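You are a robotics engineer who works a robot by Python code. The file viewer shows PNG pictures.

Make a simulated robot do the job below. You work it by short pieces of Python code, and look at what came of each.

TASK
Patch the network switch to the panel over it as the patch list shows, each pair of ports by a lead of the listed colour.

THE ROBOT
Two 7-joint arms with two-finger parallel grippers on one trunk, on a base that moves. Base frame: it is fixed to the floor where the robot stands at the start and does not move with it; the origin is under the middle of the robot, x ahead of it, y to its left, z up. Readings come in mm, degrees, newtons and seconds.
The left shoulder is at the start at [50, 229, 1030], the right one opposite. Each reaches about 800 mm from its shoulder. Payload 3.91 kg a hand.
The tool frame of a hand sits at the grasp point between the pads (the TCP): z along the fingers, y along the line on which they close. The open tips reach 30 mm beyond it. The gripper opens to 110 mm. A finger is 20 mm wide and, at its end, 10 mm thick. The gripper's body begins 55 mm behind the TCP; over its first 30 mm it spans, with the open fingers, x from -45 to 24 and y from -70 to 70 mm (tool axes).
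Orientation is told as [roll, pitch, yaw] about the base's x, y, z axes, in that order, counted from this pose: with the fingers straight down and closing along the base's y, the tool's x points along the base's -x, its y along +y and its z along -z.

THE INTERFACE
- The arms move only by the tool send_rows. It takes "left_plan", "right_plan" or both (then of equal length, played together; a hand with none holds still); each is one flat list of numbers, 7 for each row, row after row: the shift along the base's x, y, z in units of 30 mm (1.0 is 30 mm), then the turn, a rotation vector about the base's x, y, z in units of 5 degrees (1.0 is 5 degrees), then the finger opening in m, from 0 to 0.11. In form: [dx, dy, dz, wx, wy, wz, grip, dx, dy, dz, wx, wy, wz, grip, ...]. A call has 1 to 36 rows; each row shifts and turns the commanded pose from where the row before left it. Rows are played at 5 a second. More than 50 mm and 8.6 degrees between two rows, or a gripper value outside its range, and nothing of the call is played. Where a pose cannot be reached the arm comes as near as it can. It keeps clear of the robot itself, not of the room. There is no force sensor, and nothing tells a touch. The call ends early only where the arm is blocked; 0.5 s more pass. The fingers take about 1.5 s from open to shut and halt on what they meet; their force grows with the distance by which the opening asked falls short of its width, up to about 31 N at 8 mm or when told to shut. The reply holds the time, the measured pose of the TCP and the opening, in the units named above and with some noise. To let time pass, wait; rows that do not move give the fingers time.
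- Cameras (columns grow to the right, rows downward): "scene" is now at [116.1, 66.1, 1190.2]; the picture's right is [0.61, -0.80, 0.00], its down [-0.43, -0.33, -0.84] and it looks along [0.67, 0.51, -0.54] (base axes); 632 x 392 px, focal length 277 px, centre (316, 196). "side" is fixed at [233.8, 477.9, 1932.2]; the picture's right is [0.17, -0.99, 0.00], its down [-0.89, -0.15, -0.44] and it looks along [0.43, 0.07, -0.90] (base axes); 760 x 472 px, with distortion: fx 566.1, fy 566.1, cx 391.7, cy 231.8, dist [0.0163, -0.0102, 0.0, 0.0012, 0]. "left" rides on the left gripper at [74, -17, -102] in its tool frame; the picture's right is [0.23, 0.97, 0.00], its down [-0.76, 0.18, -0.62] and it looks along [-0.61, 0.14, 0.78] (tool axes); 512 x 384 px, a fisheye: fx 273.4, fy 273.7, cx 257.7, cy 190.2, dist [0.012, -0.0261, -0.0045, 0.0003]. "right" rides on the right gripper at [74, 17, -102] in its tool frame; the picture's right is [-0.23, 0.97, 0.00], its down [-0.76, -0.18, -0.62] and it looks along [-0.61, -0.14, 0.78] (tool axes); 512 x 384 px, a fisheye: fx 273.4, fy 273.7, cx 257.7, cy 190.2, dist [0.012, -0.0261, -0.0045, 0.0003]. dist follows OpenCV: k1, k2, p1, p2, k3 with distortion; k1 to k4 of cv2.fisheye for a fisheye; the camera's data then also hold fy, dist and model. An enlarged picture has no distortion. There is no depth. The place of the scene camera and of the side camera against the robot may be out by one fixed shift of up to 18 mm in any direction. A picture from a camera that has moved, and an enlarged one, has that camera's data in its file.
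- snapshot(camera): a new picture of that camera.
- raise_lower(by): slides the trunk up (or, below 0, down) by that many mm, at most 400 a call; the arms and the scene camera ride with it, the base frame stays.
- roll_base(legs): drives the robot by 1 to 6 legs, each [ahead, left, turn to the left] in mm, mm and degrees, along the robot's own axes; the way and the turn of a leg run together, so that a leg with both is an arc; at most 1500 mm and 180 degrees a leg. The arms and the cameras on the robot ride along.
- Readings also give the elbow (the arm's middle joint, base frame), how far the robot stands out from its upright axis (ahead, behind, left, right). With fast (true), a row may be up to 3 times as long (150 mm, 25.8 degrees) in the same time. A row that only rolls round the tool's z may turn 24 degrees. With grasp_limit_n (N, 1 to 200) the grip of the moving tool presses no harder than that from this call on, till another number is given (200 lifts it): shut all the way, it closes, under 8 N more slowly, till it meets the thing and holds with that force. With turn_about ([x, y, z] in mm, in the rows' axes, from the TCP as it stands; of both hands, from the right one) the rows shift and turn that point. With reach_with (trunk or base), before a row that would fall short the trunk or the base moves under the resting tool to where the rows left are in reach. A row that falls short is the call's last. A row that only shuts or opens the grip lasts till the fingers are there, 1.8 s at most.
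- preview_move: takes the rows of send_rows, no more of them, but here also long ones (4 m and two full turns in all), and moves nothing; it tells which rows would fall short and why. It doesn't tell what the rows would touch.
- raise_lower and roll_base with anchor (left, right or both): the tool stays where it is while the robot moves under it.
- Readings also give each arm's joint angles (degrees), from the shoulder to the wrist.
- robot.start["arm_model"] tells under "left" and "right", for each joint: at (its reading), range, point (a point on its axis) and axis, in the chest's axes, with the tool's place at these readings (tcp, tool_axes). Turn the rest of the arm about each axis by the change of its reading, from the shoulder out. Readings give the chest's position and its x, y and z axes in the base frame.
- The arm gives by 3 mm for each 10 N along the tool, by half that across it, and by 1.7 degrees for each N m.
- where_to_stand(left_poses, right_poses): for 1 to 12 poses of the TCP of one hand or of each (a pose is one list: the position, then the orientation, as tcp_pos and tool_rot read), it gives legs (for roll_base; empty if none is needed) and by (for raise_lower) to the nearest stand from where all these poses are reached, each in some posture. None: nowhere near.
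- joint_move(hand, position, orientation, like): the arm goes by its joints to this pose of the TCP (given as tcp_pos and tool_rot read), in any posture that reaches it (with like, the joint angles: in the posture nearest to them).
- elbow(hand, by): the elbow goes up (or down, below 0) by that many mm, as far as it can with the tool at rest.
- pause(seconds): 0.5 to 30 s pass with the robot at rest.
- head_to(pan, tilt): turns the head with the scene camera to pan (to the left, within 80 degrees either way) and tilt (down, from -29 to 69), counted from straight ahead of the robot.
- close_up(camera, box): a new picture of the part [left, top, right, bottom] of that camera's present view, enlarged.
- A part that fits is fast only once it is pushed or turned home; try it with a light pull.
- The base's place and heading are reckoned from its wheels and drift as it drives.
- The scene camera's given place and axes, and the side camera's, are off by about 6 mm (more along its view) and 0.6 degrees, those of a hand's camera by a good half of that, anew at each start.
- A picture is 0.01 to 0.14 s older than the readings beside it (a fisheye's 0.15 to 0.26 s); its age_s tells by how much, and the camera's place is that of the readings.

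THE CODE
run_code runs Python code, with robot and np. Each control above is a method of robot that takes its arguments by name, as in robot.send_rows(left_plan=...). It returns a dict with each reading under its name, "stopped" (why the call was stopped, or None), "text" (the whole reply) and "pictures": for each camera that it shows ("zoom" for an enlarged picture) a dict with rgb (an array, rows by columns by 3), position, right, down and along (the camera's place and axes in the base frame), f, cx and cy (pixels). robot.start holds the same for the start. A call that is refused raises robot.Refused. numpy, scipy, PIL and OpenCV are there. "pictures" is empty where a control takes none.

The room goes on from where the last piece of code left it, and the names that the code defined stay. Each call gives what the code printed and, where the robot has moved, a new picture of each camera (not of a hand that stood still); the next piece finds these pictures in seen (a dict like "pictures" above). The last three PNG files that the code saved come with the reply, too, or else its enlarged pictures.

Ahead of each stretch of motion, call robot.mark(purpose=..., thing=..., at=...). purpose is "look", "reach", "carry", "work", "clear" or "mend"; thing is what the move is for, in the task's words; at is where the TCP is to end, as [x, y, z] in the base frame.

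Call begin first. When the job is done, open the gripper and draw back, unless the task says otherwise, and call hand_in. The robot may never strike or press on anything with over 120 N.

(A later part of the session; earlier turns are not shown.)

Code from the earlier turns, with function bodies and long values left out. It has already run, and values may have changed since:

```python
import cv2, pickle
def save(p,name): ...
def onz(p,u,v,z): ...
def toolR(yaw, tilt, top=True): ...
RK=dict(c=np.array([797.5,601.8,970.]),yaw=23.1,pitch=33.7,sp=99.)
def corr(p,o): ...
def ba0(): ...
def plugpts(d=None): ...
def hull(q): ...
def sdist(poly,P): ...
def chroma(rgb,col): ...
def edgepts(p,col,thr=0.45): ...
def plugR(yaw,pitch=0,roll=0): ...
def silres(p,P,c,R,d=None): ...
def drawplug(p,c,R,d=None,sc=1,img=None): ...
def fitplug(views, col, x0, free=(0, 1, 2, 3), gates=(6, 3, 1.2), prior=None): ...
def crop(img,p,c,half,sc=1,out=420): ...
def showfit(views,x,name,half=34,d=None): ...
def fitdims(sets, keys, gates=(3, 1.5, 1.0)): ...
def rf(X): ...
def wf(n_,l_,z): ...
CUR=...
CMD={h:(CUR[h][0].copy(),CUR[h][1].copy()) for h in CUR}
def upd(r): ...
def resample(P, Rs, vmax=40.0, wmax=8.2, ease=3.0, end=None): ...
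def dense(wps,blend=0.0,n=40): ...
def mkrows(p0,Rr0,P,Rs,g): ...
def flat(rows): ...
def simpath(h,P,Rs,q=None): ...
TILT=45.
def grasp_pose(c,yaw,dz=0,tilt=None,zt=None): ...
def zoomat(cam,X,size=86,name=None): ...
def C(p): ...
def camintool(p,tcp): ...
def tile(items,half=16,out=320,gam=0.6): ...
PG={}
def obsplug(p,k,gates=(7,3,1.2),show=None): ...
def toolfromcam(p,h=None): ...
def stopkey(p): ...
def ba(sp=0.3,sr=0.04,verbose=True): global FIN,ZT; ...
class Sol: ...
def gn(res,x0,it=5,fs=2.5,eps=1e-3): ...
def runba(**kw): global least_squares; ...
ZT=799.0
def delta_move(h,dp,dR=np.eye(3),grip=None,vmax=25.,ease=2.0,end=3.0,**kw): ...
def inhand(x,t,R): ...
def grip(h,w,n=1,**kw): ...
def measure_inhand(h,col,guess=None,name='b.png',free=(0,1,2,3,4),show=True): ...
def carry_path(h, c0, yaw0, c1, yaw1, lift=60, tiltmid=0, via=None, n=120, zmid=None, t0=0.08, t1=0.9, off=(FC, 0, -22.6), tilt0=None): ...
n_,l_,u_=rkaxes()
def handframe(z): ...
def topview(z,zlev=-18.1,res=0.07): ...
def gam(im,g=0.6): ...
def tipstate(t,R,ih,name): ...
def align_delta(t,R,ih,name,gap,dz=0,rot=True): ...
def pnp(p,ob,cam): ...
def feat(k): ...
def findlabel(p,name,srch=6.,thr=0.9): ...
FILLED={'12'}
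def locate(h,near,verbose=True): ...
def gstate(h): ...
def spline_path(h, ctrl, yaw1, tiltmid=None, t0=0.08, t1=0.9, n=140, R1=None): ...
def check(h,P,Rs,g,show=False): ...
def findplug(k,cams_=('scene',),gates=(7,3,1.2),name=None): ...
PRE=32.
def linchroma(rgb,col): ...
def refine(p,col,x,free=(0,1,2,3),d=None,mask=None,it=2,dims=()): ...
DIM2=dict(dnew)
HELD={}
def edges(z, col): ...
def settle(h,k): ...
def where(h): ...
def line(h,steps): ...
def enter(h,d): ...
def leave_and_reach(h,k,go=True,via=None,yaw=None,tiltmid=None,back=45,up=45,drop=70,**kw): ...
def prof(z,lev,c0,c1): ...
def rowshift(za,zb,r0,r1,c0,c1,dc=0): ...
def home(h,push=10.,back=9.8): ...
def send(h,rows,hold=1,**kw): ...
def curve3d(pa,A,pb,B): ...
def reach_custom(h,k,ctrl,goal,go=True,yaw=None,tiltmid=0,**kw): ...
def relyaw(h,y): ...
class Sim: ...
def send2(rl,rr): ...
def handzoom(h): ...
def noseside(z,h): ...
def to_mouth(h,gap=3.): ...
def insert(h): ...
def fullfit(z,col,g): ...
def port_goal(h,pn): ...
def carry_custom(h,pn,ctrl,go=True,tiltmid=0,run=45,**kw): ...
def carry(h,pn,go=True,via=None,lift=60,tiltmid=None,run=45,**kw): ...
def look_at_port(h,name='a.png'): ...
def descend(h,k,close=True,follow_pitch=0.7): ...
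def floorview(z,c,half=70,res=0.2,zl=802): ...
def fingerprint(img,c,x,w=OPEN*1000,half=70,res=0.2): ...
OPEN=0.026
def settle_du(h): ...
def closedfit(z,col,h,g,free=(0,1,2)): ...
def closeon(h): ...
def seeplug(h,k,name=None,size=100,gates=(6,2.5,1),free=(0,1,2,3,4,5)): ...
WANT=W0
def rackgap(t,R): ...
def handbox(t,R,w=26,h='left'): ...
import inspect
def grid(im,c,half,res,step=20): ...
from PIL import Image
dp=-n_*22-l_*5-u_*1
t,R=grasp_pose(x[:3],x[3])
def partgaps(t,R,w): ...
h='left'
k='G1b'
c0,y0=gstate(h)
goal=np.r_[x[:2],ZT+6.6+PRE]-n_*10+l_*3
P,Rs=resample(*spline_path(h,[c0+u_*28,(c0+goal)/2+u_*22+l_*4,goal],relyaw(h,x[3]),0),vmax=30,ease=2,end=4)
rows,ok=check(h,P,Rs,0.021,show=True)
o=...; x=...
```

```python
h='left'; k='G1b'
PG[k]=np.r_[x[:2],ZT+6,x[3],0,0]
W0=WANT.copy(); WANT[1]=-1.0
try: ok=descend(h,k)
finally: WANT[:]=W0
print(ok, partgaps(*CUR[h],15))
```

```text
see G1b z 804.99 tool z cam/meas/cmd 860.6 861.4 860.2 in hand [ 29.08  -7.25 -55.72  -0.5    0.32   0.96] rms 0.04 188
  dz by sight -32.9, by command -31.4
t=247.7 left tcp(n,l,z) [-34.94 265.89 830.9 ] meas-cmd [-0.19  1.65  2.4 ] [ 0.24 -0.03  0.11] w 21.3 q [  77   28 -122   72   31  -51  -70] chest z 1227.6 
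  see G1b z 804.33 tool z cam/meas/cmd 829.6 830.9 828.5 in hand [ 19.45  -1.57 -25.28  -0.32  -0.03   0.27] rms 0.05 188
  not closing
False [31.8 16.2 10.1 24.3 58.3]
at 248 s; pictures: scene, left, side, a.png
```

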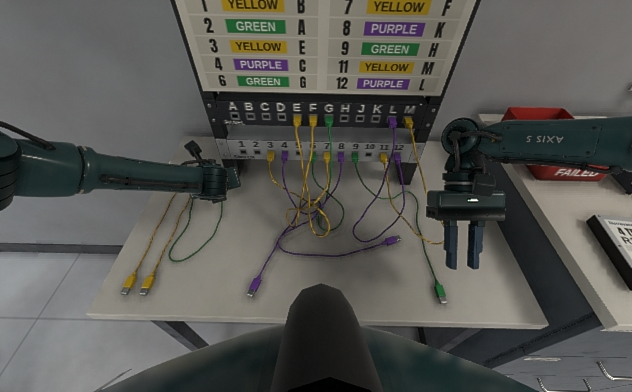

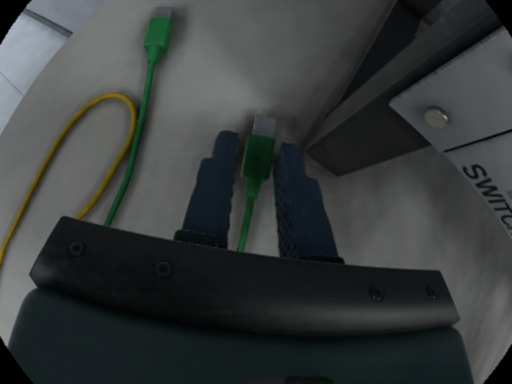

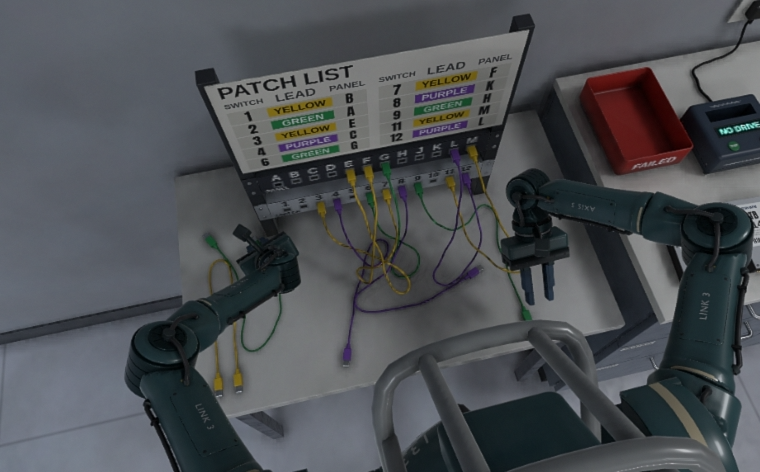

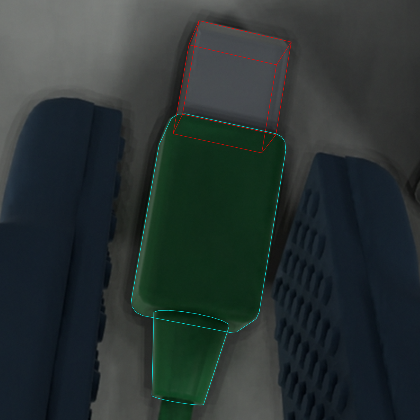

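```python
h='left'; k='G1b'
print(partgaps(*CUR[h],21))
W0=WANT.copy(); WANT[1]=-1.0
try: ok=settle(h,k)
finally: WANT[:]=W0
print(ok)
```

```text
[31.8 15.   7.1 24.3 58.3]
t=248.3 left tcp(n,l,z) [-33.6  264.68 827.6 ] meas-cmd [0.42 0.63 1.69] [ 0.24 -0.03  0.11] w 21.2 q [  77   27 -122   71   31  -50  -70] chest z 1227.6 
  see G1b z 804.18 tool z cam/meas/cmd 826.9 827.6 825.9 in hand [ 19.17  -1.67 -22.68  -0.24  -0.09   0.48] rms 0.05 188
t=248.9 left tcp(n,l,z) [-34.89 263.15 828.8 ] meas-cmd [-0.87 -0.9   2.89] [ 0.09 -0.18 -0.  ] w 13.7 q [  77   27 -122   71   31  -50  -70] chest z 1227.6 
  edges open [30.82 -1.51 14.82] closed [30.89  0.27 14.9 ] sank 0.56/0.19 closed fit -22.11 -> u -22.55 pitch -0.0
True
at 249 s; pictures: scene, left, side, a.png
```

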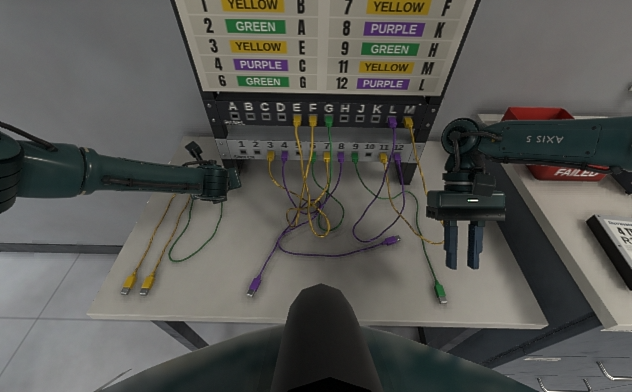

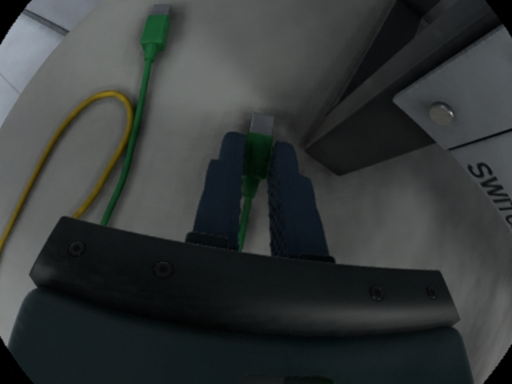

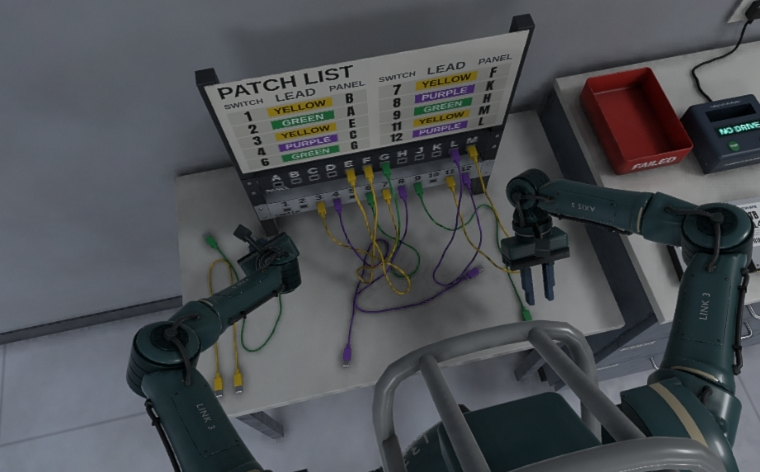

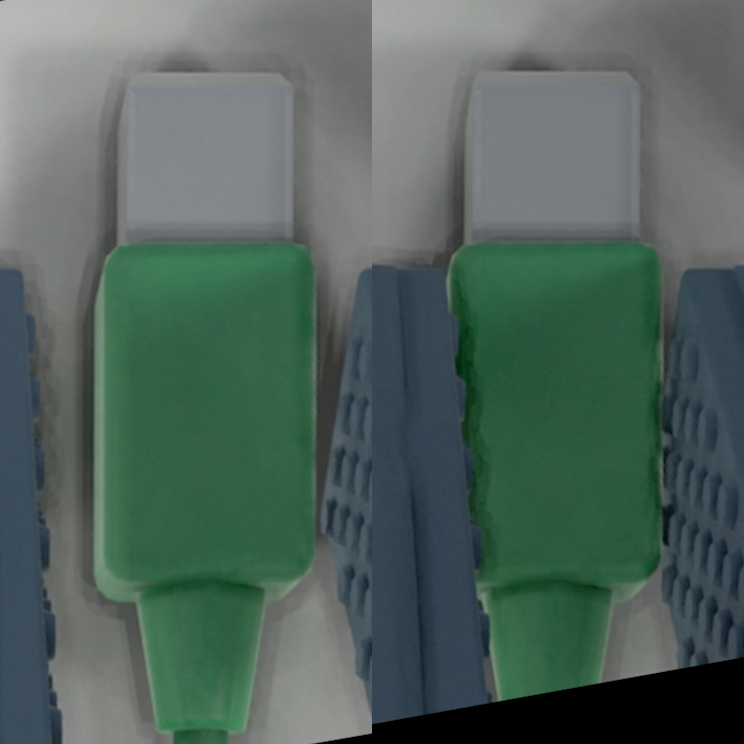

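```python
h='left'
c0,y0=gstate(h)
ctrl=[c0-n_*25+u_*30, wf(-95,225,890)]
goal,R1=port_goal(h,'2'); b=goal-n_*45+u_*5
P,Rs=resample(*spline_path(h,[*ctrl,b,goal],0,0,R1=R1),end=5)
print([round(rackgap(p,R),1) for p,R in zip(P,Rs)])
gaps=[rackgap(p,R) for p,R in zip(P,Rs)]
if min(gaps)>5: carry_custom(h,'2',ctrl)
```

```text
[np.float64(4.1), np.float64(14.3), np.float64(33.5), np.float64(53.6), np.float64(67.8), np.float64(71.3), np.float64(60.5), np.float64(44.9), np.float64(34.3), np.float64(30.8)]
at 249 s; pictures: none, as the robot has not moved
```

```python
carry_custom(h,'2',ctrl)
```

```text
rows 10 end q [ 75  34 -99  94  29 -58 -99] err 0.0 margin 29 step 9 every row is in reach
t=251.3 left tcp(n,l,z) [-60.09 153.26 933.1 ] meas-cmd [-1.01  0.26  1.25] [-0.04 -0.08  0.01] w 13.7 q [  92   29 -123   94   34  -50  -82] chest z 1230.3 
  marks #1 #2 #3 #4 #5 #6 #7 1 2 5 C rms 0.09 corr [ 0.23  1.22 -2.24  0.27  0.02 -0.01] tip sd [0.03 0.02 0.05]
  edges [30.87  0.21 14.64] nose side 0.20 ih [ 19.18   0.3  -22.55   0.49  -0.04   0.  ] tip [-17.19   0.44   3.08] [ 0.48  0.32 -0.02] true-cmd [-1.32 -0.05  2.14]
at 251 s; pictures: scene, left, side, a.png
```

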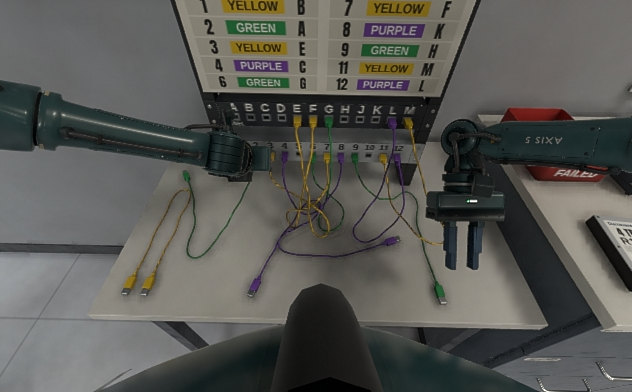

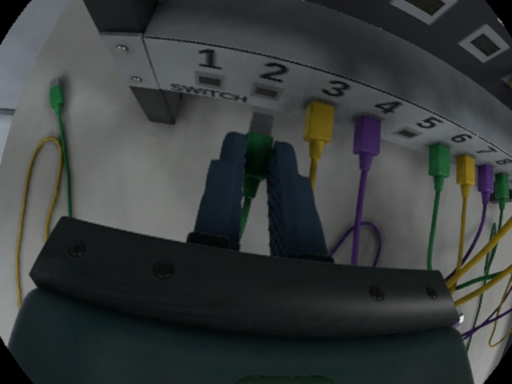

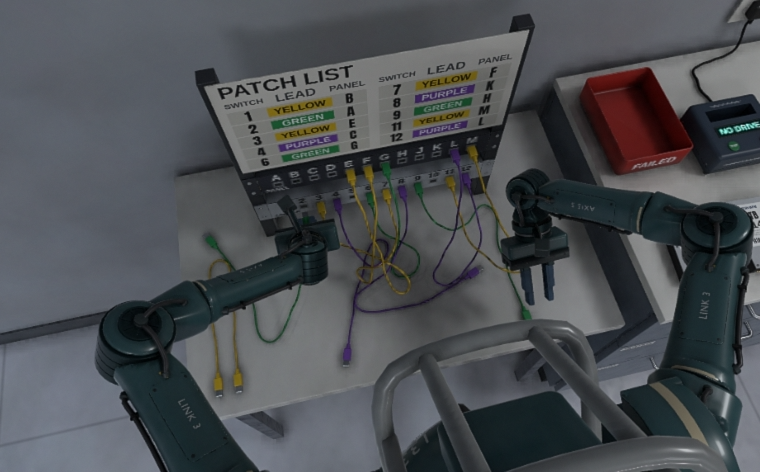

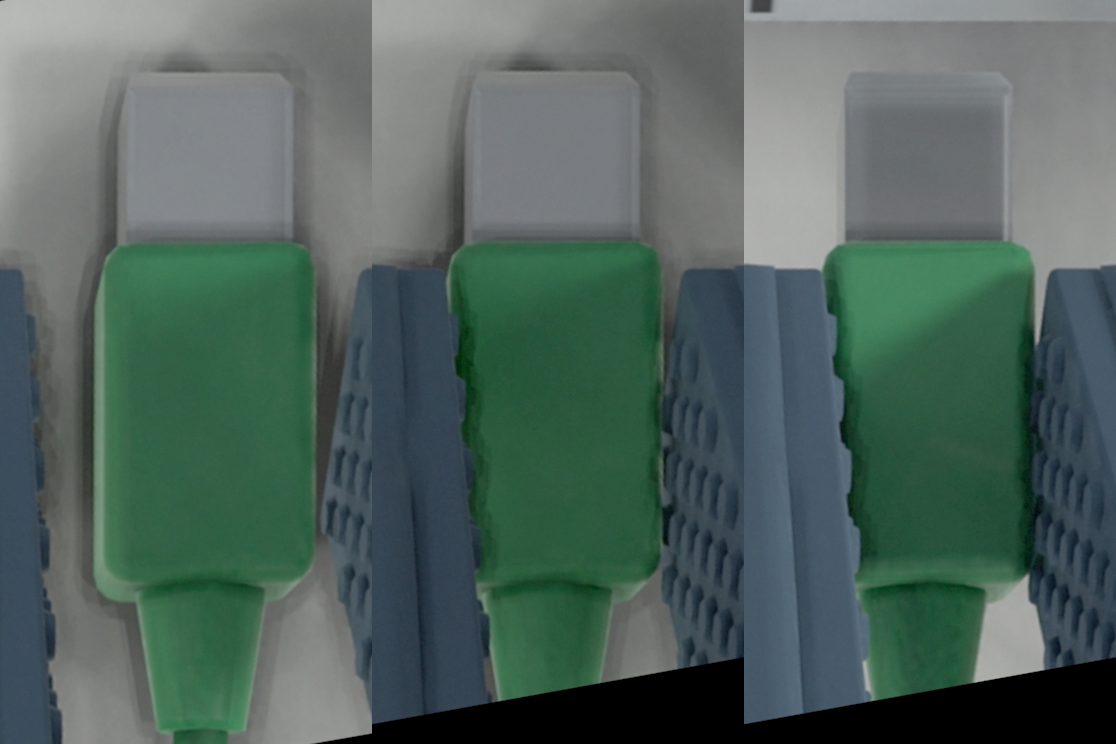

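```python
print(insert('left'), FILLED)
```

```text
t=252.3 left tcp(n,l,z) [-45.17 153.41 931.6 ] meas-cmd [0.22 0.51 1.38] [-0.06  0.1   0.06] w 13.7 q [  91   28 -123   90   36  -47  -84] chest z 1230.3 
   tip [-3.69  0.15 -0.32] ang [-0.02 -0.15 -0.04] slip 0.01 marks 10
t=253.6 left tcp(n,l,z) [-36.54 153.05 932.2 ] meas-cmd [-3.84  0.3   1.51] [-0.11  0.41  0.33] w 13.7 q [  91   26 -123   87   38  -46  -86] chest z 1229.7 
   tip [ 5.21  0.07 -0.35] ang [ 0.15 -0.34 -0.02] slip -0.00 marks 9
t=255.7 left tcp(n,l,z) [-30.84 153.48 931.8 ] meas-cmd [1.67 0.73 1.11] [-0.06  0.1   0.16] w 13.7 q [  91   26 -123   86   38  -46  -86] chest z 1230.4 
   tip [12.14  0.04 -0.22] ang [ 0.19 -0.28  0.12] slip -0.06 marks 7
  SEATED 2 depth 12.08
True {'L', '7', 'G', 'M', '3', '4', '9', '8', '12', 'E', '6', '11', 'F', '2'}
at 256 s; pictures: scene, left, side, a.png
```

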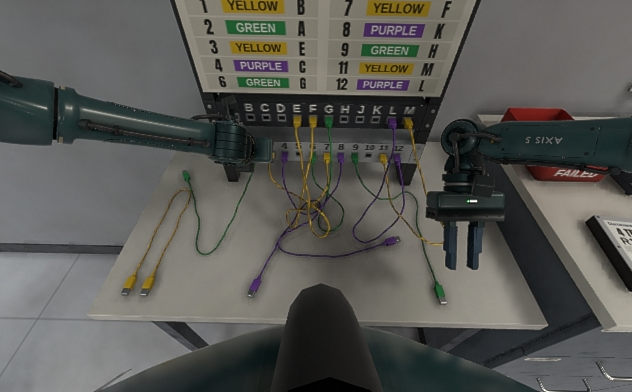

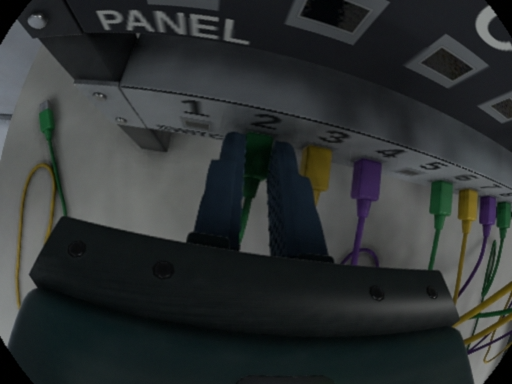

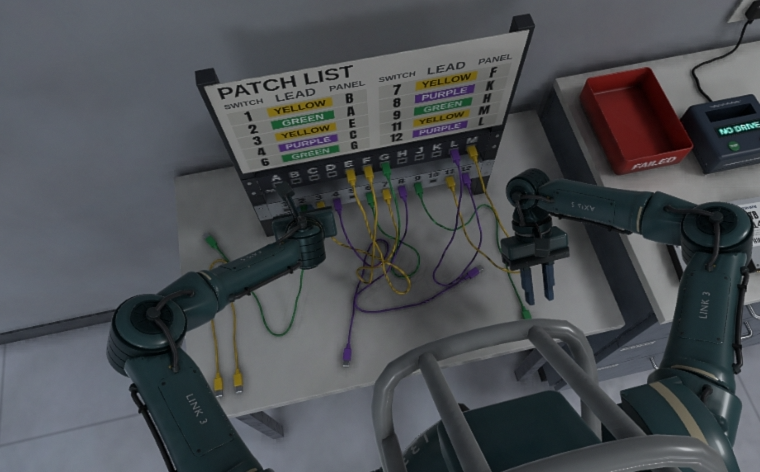

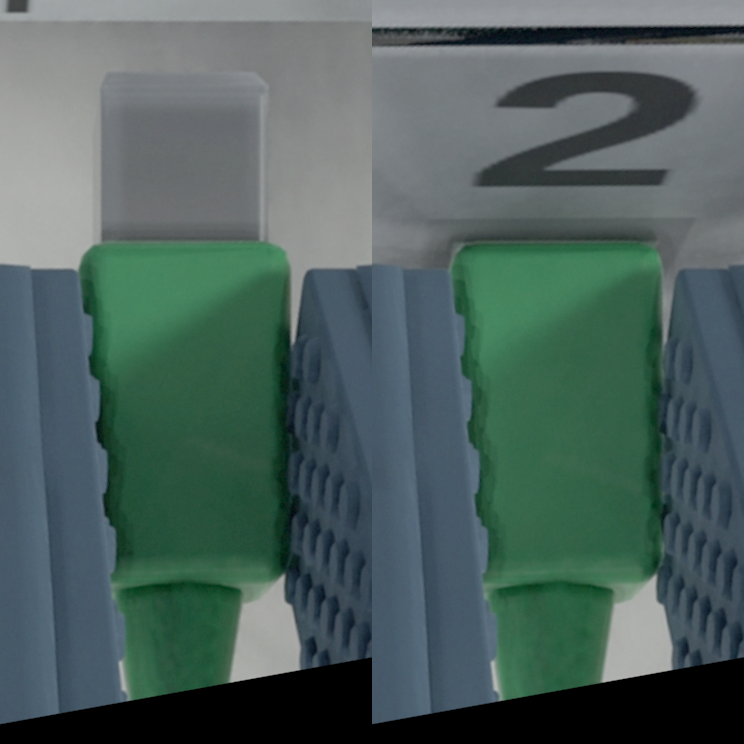

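```python
for k in ('Y1b','Y1a'):
    PG[k]=findplug(k,cams_=('scene',),gates=(12,5,1.2))
PG['G1a']=np.r_[wf(16,368,ZT+6),RK['yaw']+28,0,0]
PG['G1a']=findplug('G1a',cams_=('scene','side'),gates=(12,5,1.2),name='b.png')
z=zoomat('scene',wf(-150,290,802),230)
im=np.ascontiguousarray(floorview(z,wf(-150,280,802),half=200,res=0.5))
Image.fromarray(grid(im,wf(-150,280,802),200,0.5,step=40)).save('a.png')
leave_and_reach('left','Y1b',go=False)
```

```text
Y1b n,l [-292.9   342.63] yaw 179.2 moved [-0.04 -0.06] rms 0.20 [179]
  Y1a n,l [-292.38  380.63] yaw 179.2 moved [ 0.02 -0.02] rms 0.22 [181]
  G1a n,l [ 16.83 367.7 ] yaw 30.6 moved [0.88 0.04] rms 0.26 [106, 133]
  rows 29 end q [  72   43 -106   67  105 -101   21] err 0.0 margin 10 step 9 every row is in reach
[[-19, 153, 912], [-34, 155, 924], [-53, 162, 935], [-65, 167, 939], [-76, 173, 943], [-87, 180, 945], [-98, 188, 946], [-110, 196, 947], [-121, 204, 947], [-133, 213, 946], [-144, 222, 945], [-157, 232, 944], [-169, 242, 942], [-181, 252, 939], [-194, 262, 937], [-206, 272, 933], [-217, 281, 930], [-229, 290, 926], [-239, 299, 921], [-249, 307, 916], [-258, 314, 910], [-266, 321, 903], [-274, 327, 895], [-280, 332, 886], [-285, 336, 877], [-288, 339, 869], [-292, 342, 853], [-293, 343, 841], [-293, 343, 838]]
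at 256 s; pictures: scene, side, b.png, a.png
```

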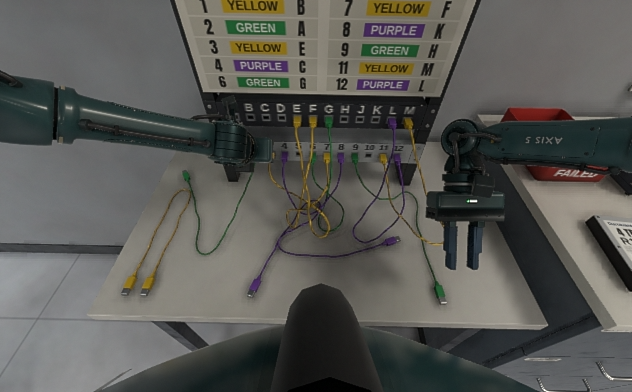

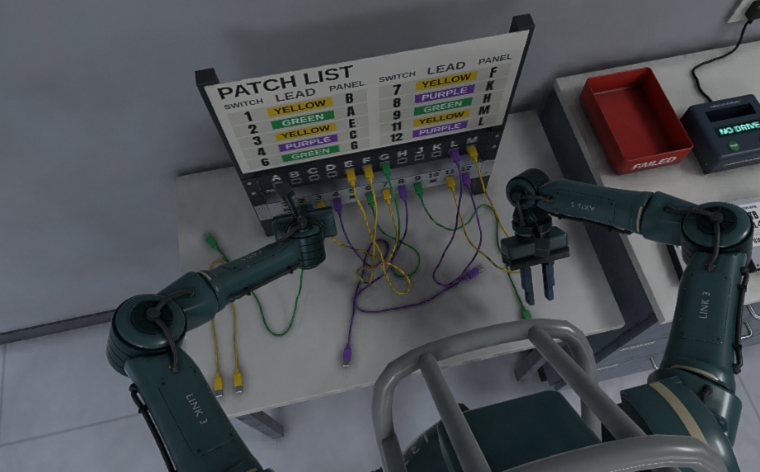

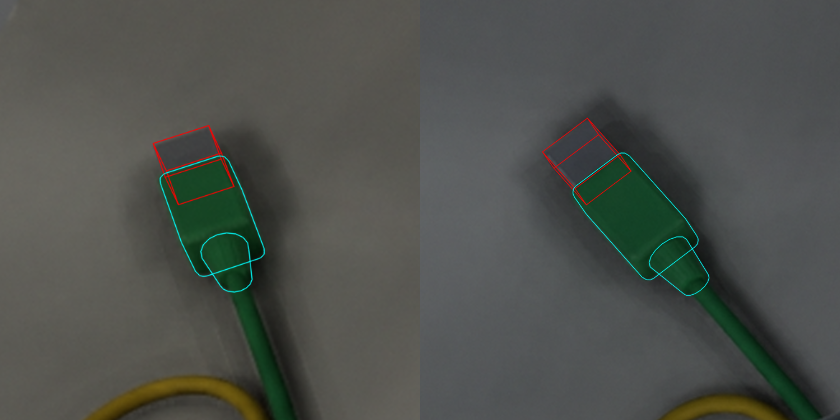

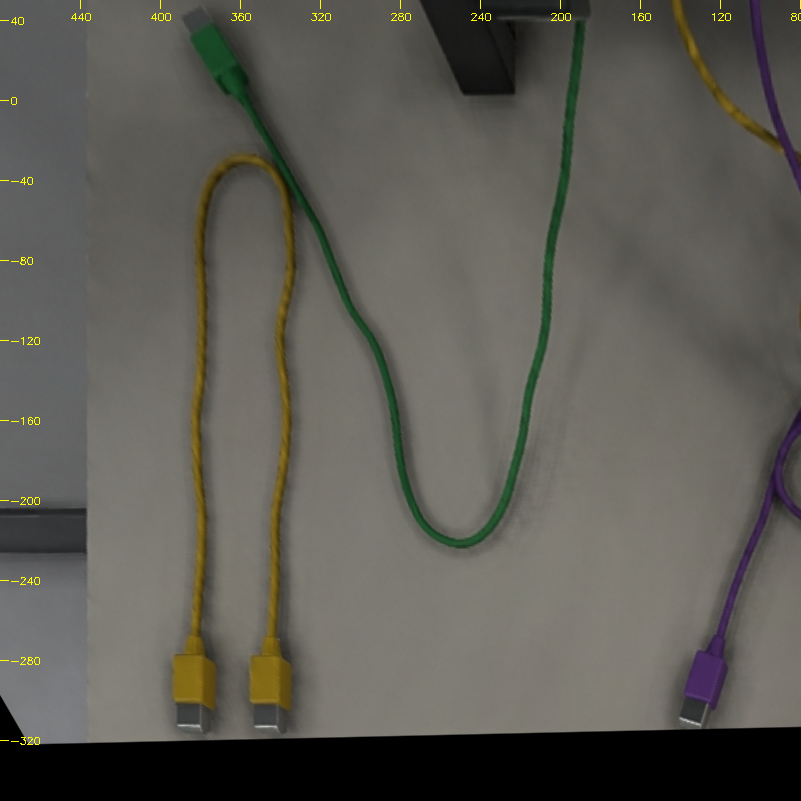

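```python
h='left'
if leave_and_reach(h,'Y1b'): print(descend(h,'Y1b'))
```

```text
rows 29 end q [  72   43 -106   67  105 -101   21] err 0.0 margin 10 step 9 every row is in reach
t=256.3 left tcp(n,l,z) [-32.55 153.   931.5 ] meas-cmd [-0.05  0.26  0.81] [-0.06  0.1   0.16] w 25.9 q [  91   26 -123   86   38  -46  -86] chest z 1230.5 
t=262.6 left tcp(n,l,z) [-273.9   342.21  861.3 ] meas-cmd [ 0.7  -0.16  1.1 ] [ 0.06  0.24 -0.14] w 25.9 q [  73   43 -107   68  106 -100   22] chest z 1229.1 
  see Y1b z 806.28 tool z cam/meas/cmd 861.5 861.3 860.2 in hand [ 18.14  -0.27 -55.28   0.21  -0.86  -0.09] rms 0.04 185
  dz by sight -32.5, by command -31.4
t=263.9 left tcp(n,l,z) [-274.43  342.76  829.1 ] meas-cmd [-0.25  0.03  0.53] [0.03 0.26 0.22] w 25.9 q [  69   40 -107   61  105  -98   19] chest z 1229.1 
  see Y1b z 802.52 tool z cam/meas/cmd 827.7 829.1 828.6 in hand [ 19.01   0.78 -25.25  -0.01   0.32  -0.66] rms 0.07 185
  not closing
False
at 264 s; pictures: scene, left, side, a.png
```

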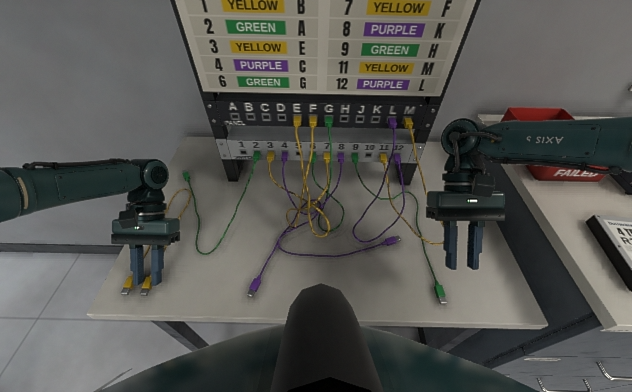

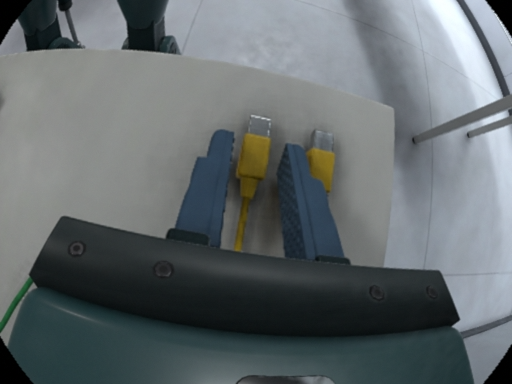

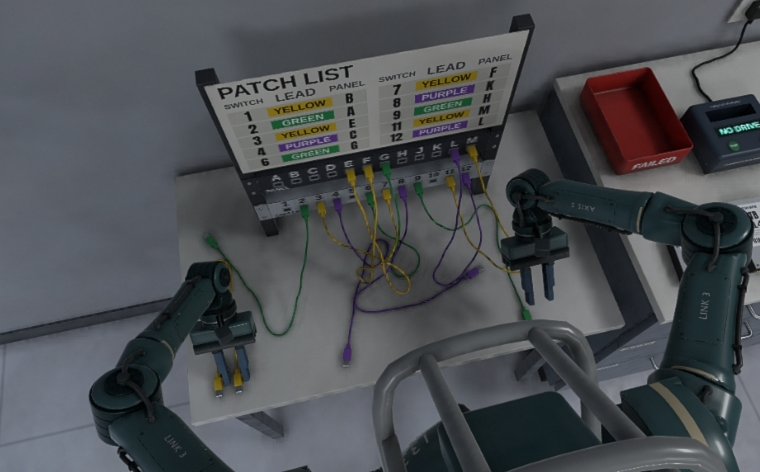

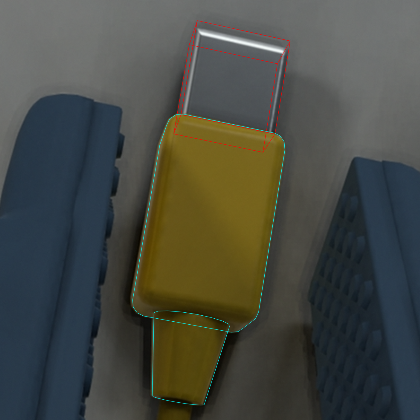

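```python
z=HELD['left']['z0']; print(edges(z,'Y'))
for i in range(3):
    o=seeplug('left','Y1b'); print(edges(o[4],'Y'))
save(gam(topview(z)),'a.png')
```

```text
[29.8   1.24 14.47]
  see Y1b z 802.55 tool z cam/meas/cmd 827.7 829.1 828.6 in hand [ 19.     0.78 -25.22   0.01   0.41  -0.71] rms 0.07 176
[29.8   1.24 14.47]
  see Y1b z 802.55 tool z cam/meas/cmd 827.7 829.1 828.6 in hand [ 19.     0.78 -25.23  -0.01   0.3   -0.69] rms 0.07 186
[29.81  1.24 14.47]
  see Y1b z 802.54 tool z cam/meas/cmd 827.7 829.1 828.6 in hand [ 19.     0.78 -25.23  -0.02   0.3   -0.66] rms 0.07 184
[29.8   1.24 14.47]
at 264 s; pictures: a.png
```

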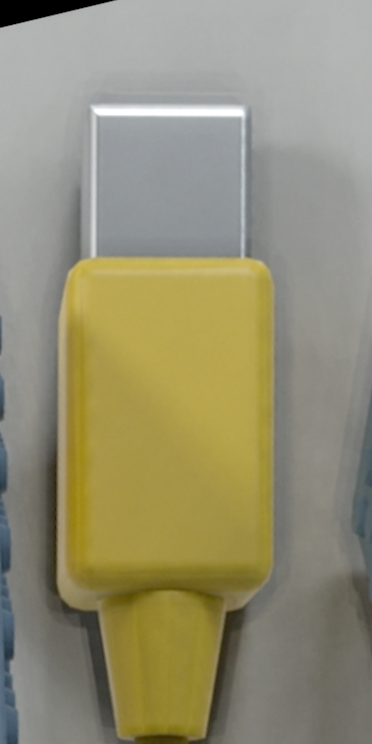

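```python
print(settle('left','Y1b'))
```

```text
t=264.4 left tcp(n,l,z) [-273.7   343.21  828.  ] meas-cmd [0.73 1.1  1.98] [0.13 0.2  0.15] w 25.7 q [  69   40 -107   61  105  -98   19] chest z 1229.2 
  see Y1b z 804.35 tool z cam/meas/cmd 827.0 828.0 826.0 in hand [ 19.07   0.57 -22.65  -0.11  -0.1   -0.91] rms 0.06 182
t=265.2 left tcp(n,l,z) [-273.2   341.81  827.8 ] meas-cmd [ 1.22 -0.3   1.78] [0.07 0.17 0.12] w 13.8 q [  68   40 -107   61  105  -98   19] chest z 1229.1 
  edges open [30.75  0.76 14.74] closed [31.36  0.29 14.77] sank 0.88/1.59 closed fit -21.07 -> u -21.90 pitch -0.0
True
at 265 s; pictures: scene, left, side, a.png
```

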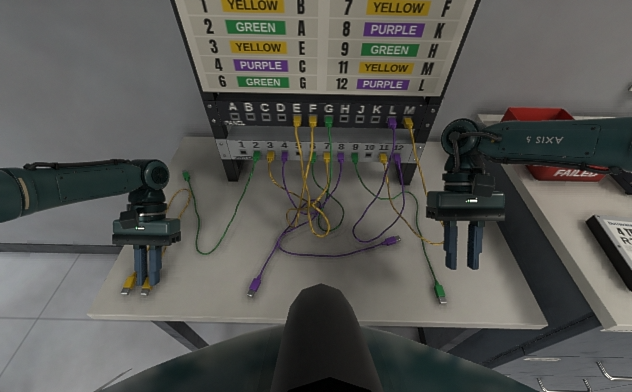

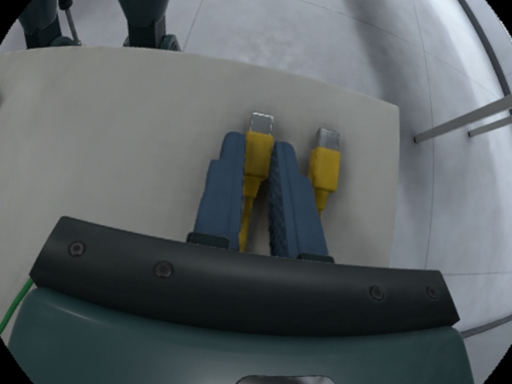

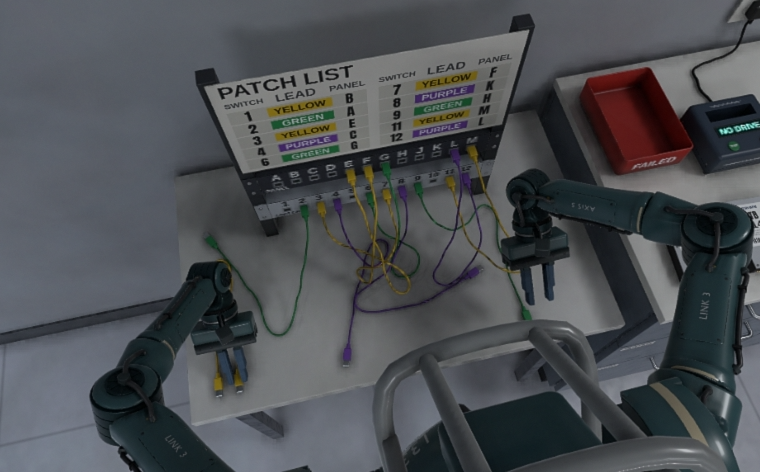

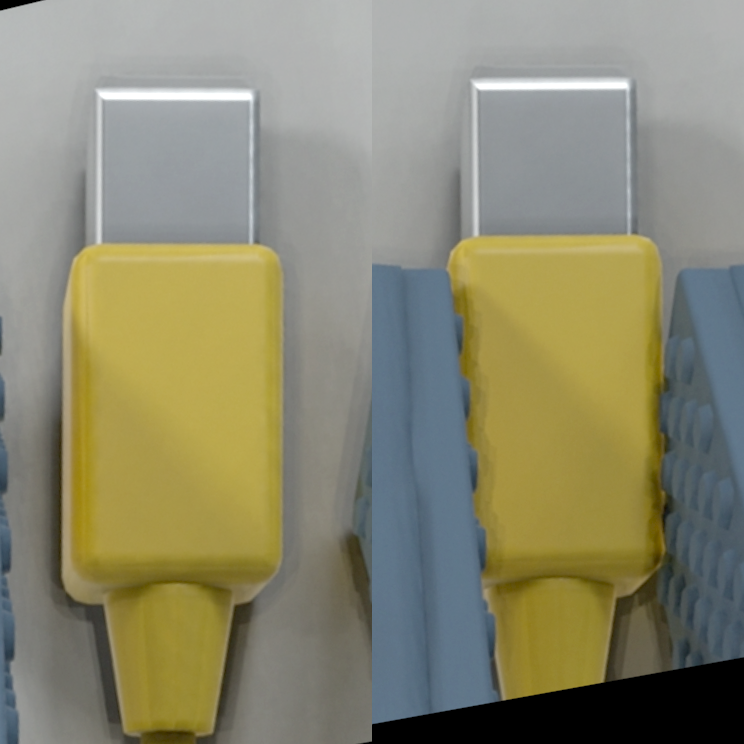

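```python
h='left'
if carry(h,'1',go=False,via=wf(-200,250,930),lift=70,tiltmid=-20): carry(h,'1',via=wf(-200,250,930),lift=70,tiltmid=-20)
```

```text
rows 29 end q [  77   39 -102   95   30  -54  -99] err 0.0 margin 12 step 6 every row is in reach
[[-293, 342, 810], [-290, 340, 829], [-287, 337, 842], [-283, 332, 853], [-277, 327, 863], [-271, 322, 871], [-264, 315, 879], [-256, 308, 886], [-248, 301, 892], [-239, 293, 897], [-230, 285, 901], [-220, 277, 905], [-209, 268, 908], [-198, 260, 911], [-187, 252, 913], [-176, 244, 915], [-164, 236, 916], [-153, 229, 916], [-142, 222, 917], [-132, 216, 916], [-121, 210, 916], [-110, 205, 916], [-99, 200, 915], [-88, 196, 914], [-78, 193, 913], [-71, 191, 912], [-56, 188, 910], [-44, 187, 909], [-41, 187, 909]]
  rows 29 end q [  77   39 -102   95   30  -54  -99] err 0.0 margin 12 step 6 every row is in reach
t=271.4 left tcp(n,l,z) [-59.48 186.83 931.7 ] meas-cmd [-0.49 -0.17  0.5 ] [ 0.08 -0.02  0.05] w 13.8 q [  92   34 -124   95   32  -47  -83] chest z 1231.1 
  marks #1 #2 #3 #4 #5 #6 1 5 B C rms 0.07 corr [-0.29 -0.4   0.65  0.21  0.05  0.09] tip sd [0.03 0.03 0.04]
  edges [31.21  0.31 14.66] nose side 0.19 ih [ 19.24   0.3  -21.9    0.46  -0.05   0.  ] tip [-16.34  -0.45   0.98] [ 0.38  0.4  -0.06] true-cmd [-0.66 -0.85 -0.02]
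at 272 s; pictures: scene, left, side, a.png
```

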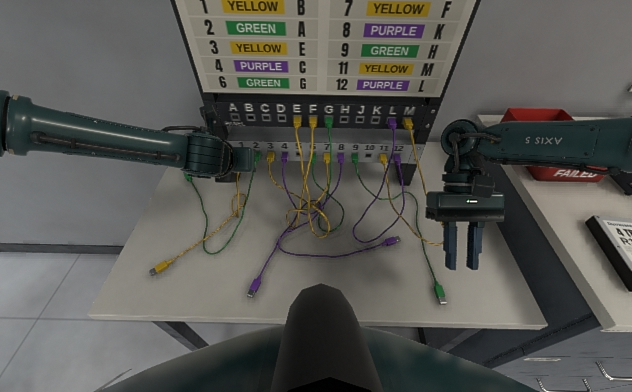

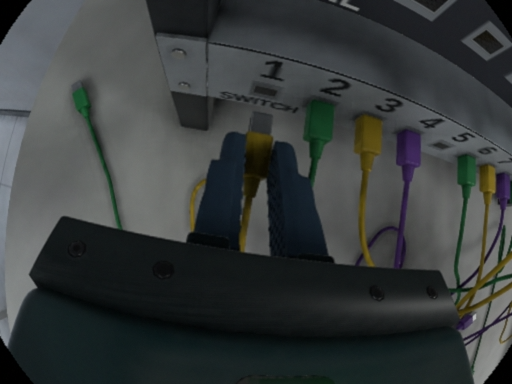

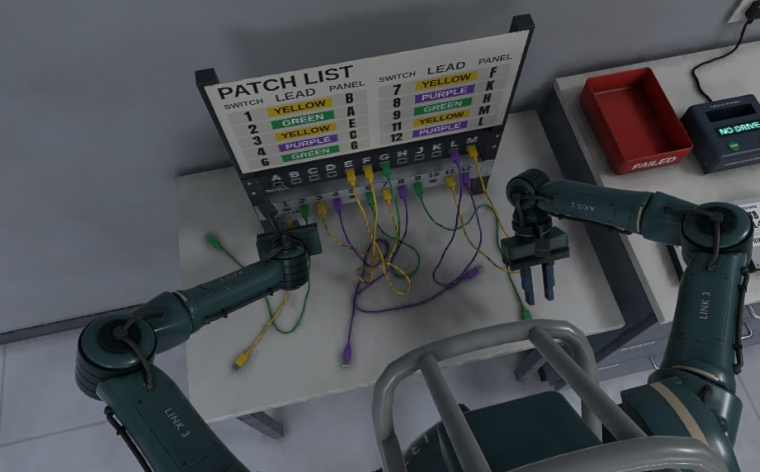

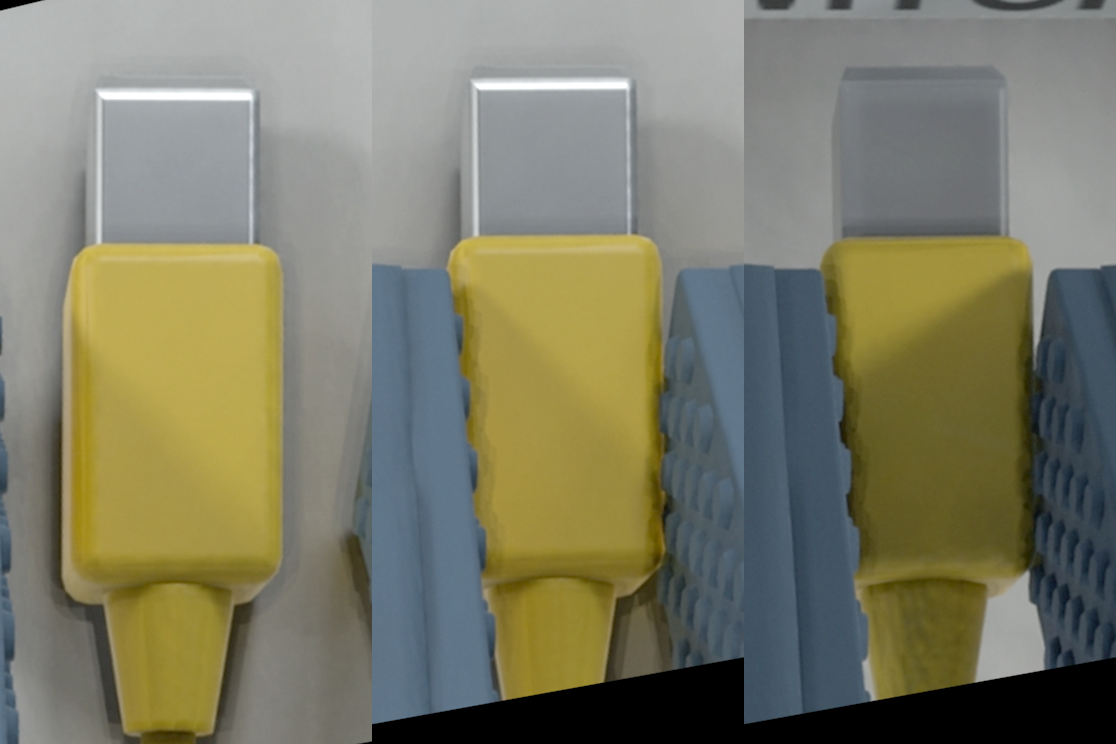

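```python
print(insert('left'), FILLED)
```

```text
t=273.2 left tcp(n,l,z) [-45.24 188.46 931.9 ] meas-cmd [0.25 1.09 1.04] [-0.04 -0.07 -0.05] w 13.8 q [  92   32 -124   91   35  -44  -86] chest z 1231.1 
   tip [-3.28  0.13  0.66] ang [-0.12 -0.14 -0.08] slip 0.00 marks 9
t=274.5 left tcp(n,l,z) [-35.06 187.66 931.1 ] meas-cmd [-1.85  0.43  0.75] [-0.18  0.09 -0.22] w 13.8 q [  92   31 -124   88   37  -43  -87] chest z 1231.0 
   tip [ 4.82 -0.32  0.02] ang [-0.12 -0.25  0.  ] slip -0.01 marks 9
t=276.6 left tcp(n,l,z) [-30.58 186.98 930.7 ] meas-cmd [ 2.44 -0.25  0.35] [ 0.04 -0.26 -0.15] w 13.8 q [  92   31 -124   88   36  -43  -87] chest z 1231.2 
   tip [12.02 -0.28 -0.  ] ang [-0.06 -0.12 -0.04] slip -0.07 marks 7
  SEATED 1 depth 11.95
True {'1', 'L', '7', 'G', 'M', '3', '4', '9', '8', '12', 'E', '6', '11', 'F', '2'}
at 277 s; pictures: scene, left, side, a.png
```

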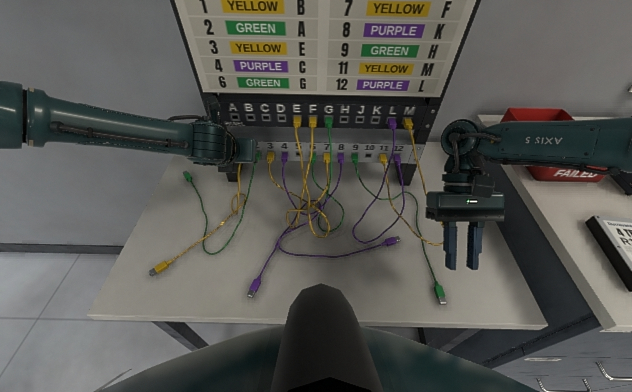

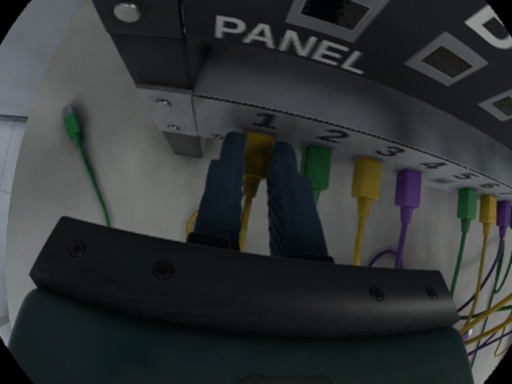

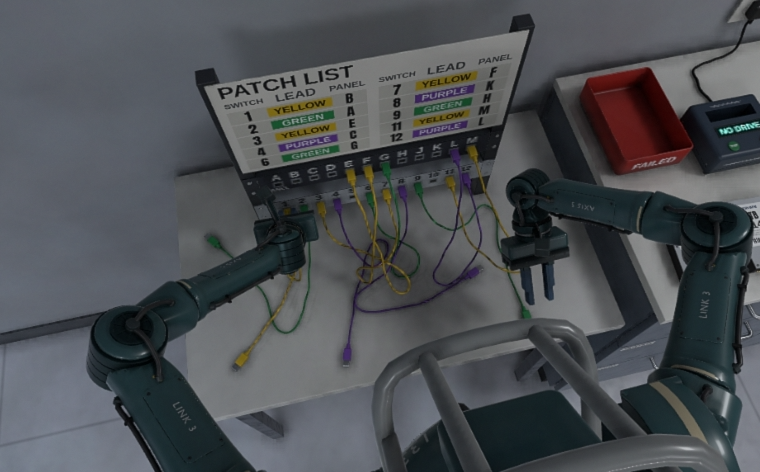

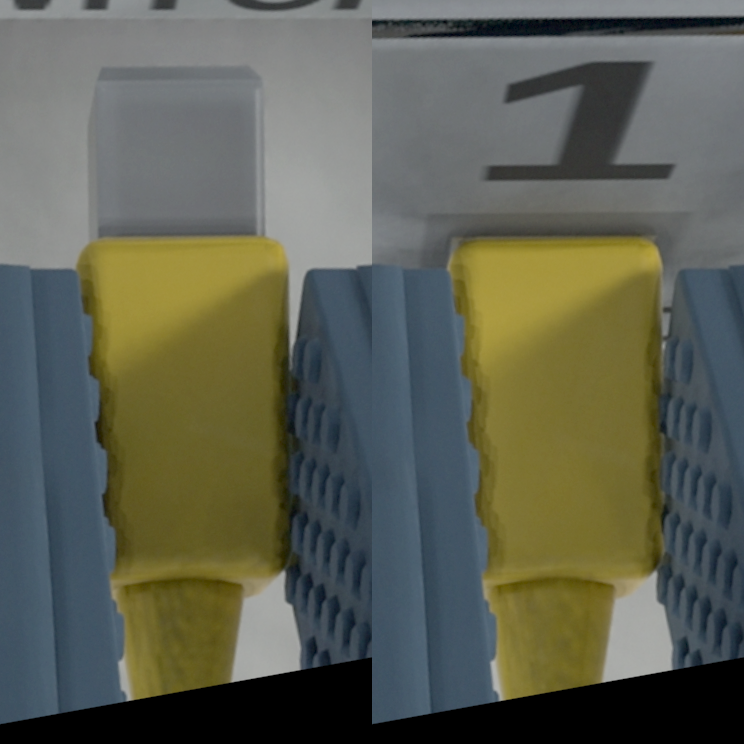

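```python
s=robot.snapshot(camera='scene')['pictures']['scene']; s['cam']='scene'
for k,(u,v),yw in (('P1b',(253,286),163),('Y1a',(162,267),135),('G1a',(189,178),35)):
    X=onz(C(s),u,v,808); PG[k]=np.array([X[0],X[1],ZT+6,RK['yaw']+yw,0,0])
    PG[k]=findplug(k,cams_=('scene','side'),gates=(12,5,1.2),name={'P':'a','Y':'b','G':'c'}[k[0]]+'.png')
    t,R=grasp_pose(PG[k][:3],PG[k][3]); print('gap',rackgap(t,R))
leave_and_reach('left','P1b',go=False)
```

```text
P1b n,l [-291.49  126.34] yaw 162.4 moved [ 3.45 -2.45] rms 0.26 [168, 177]
gap 61.95955446737412
  Y1a n,l [-255.08  331.15] yaw 132.5 moved [0.5  3.13] rms 0.22 [170, 158]
gap 63.65051182714472
  G1a n,l [ 15.57 362.74] yaw 38.5 moved [4.48 8.56] rms 0.28 [102, 135]
gap 19.799644627972853
  rows 27 end q [  72   13 -108   65  108 -100   34] err 0.0 margin 10 step 10 every row is in reach
[[-20, 187, 912], [-35, 186, 924], [-55, 184, 935], [-67, 182, 940], [-79, 180, 943], [-91, 178, 945], [-103, 175, 946], [-116, 172, 947], [-128, 169, 946], [-141, 166, 945], [-154, 162, 944], [-167, 159, 942], [-181, 155, 939], [-194, 152, 936], [-207, 148, 933], [-220, 145, 929], [-232, 142, 924], [-243, 139, 919], [-253, 136, 913], [-262, 134, 906], [-271, 132, 897], [-278, 130, 888], [-283, 128, 878], [-287, 128, 869], [-290, 127, 853], [-291, 126, 841], [-291, 126, 838]]
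at 277 s; pictures: scene, side, a.png, b.png, c.png
```

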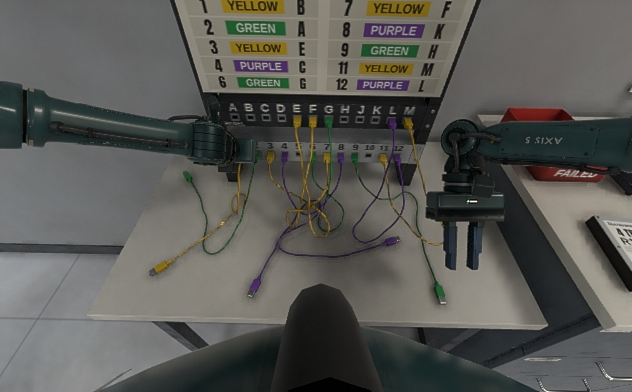

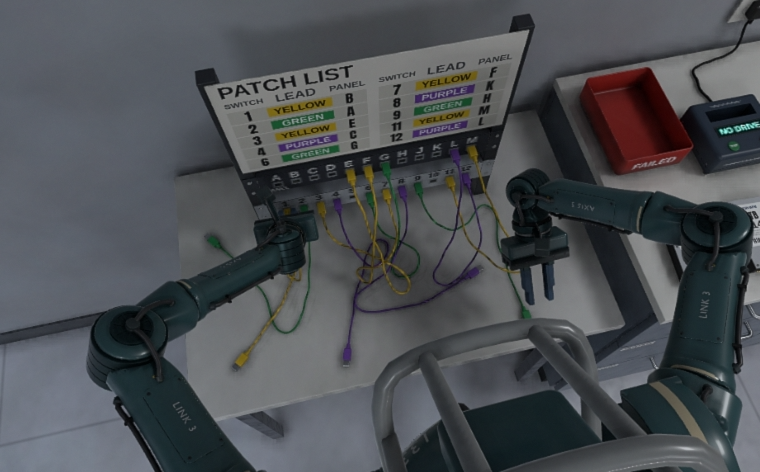

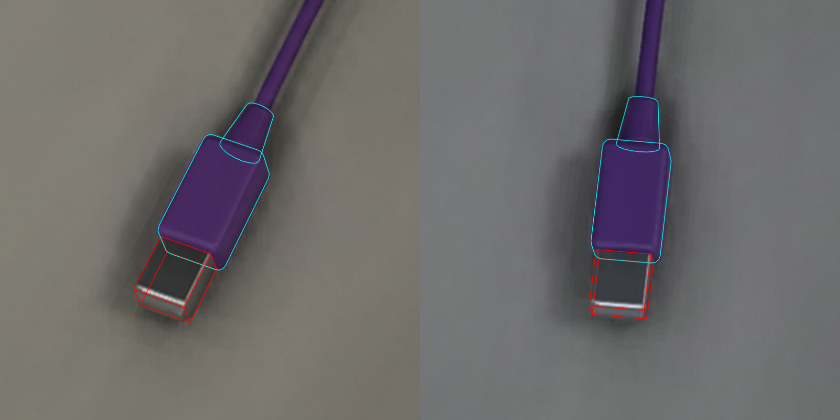

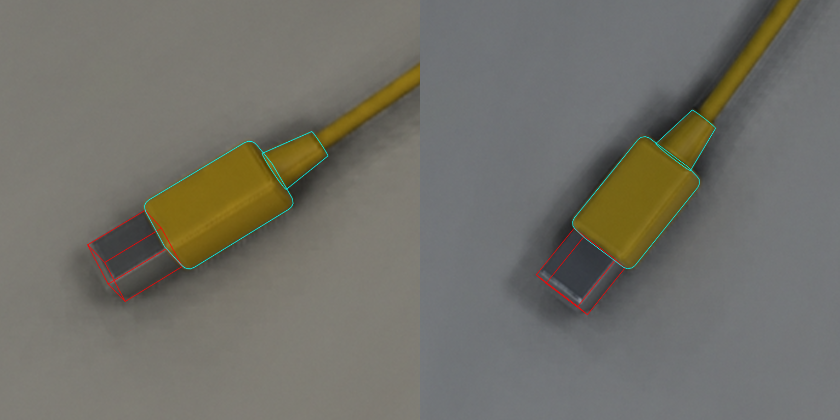

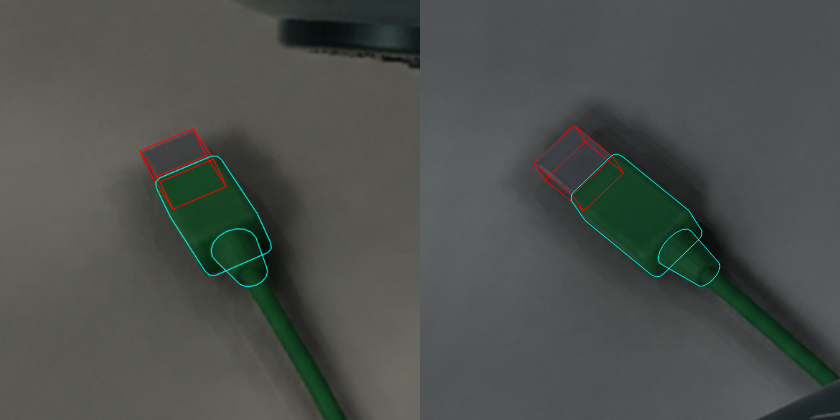

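```python
z1=zoomat('scene',wf(-120,20,830),150); z2=zoomat('side',wf(-120,20,840),200)
def up(im,f=1.6): return cv2.resize(gam(im),None,fx=f,fy=f,interpolation=cv2.INTER_CUBIC)
save(up(z1['rgb']),'a.png'); save(up(z2['rgb']),'b.png')
```

```text
at 277 s; pictures: a.png, b.png
```

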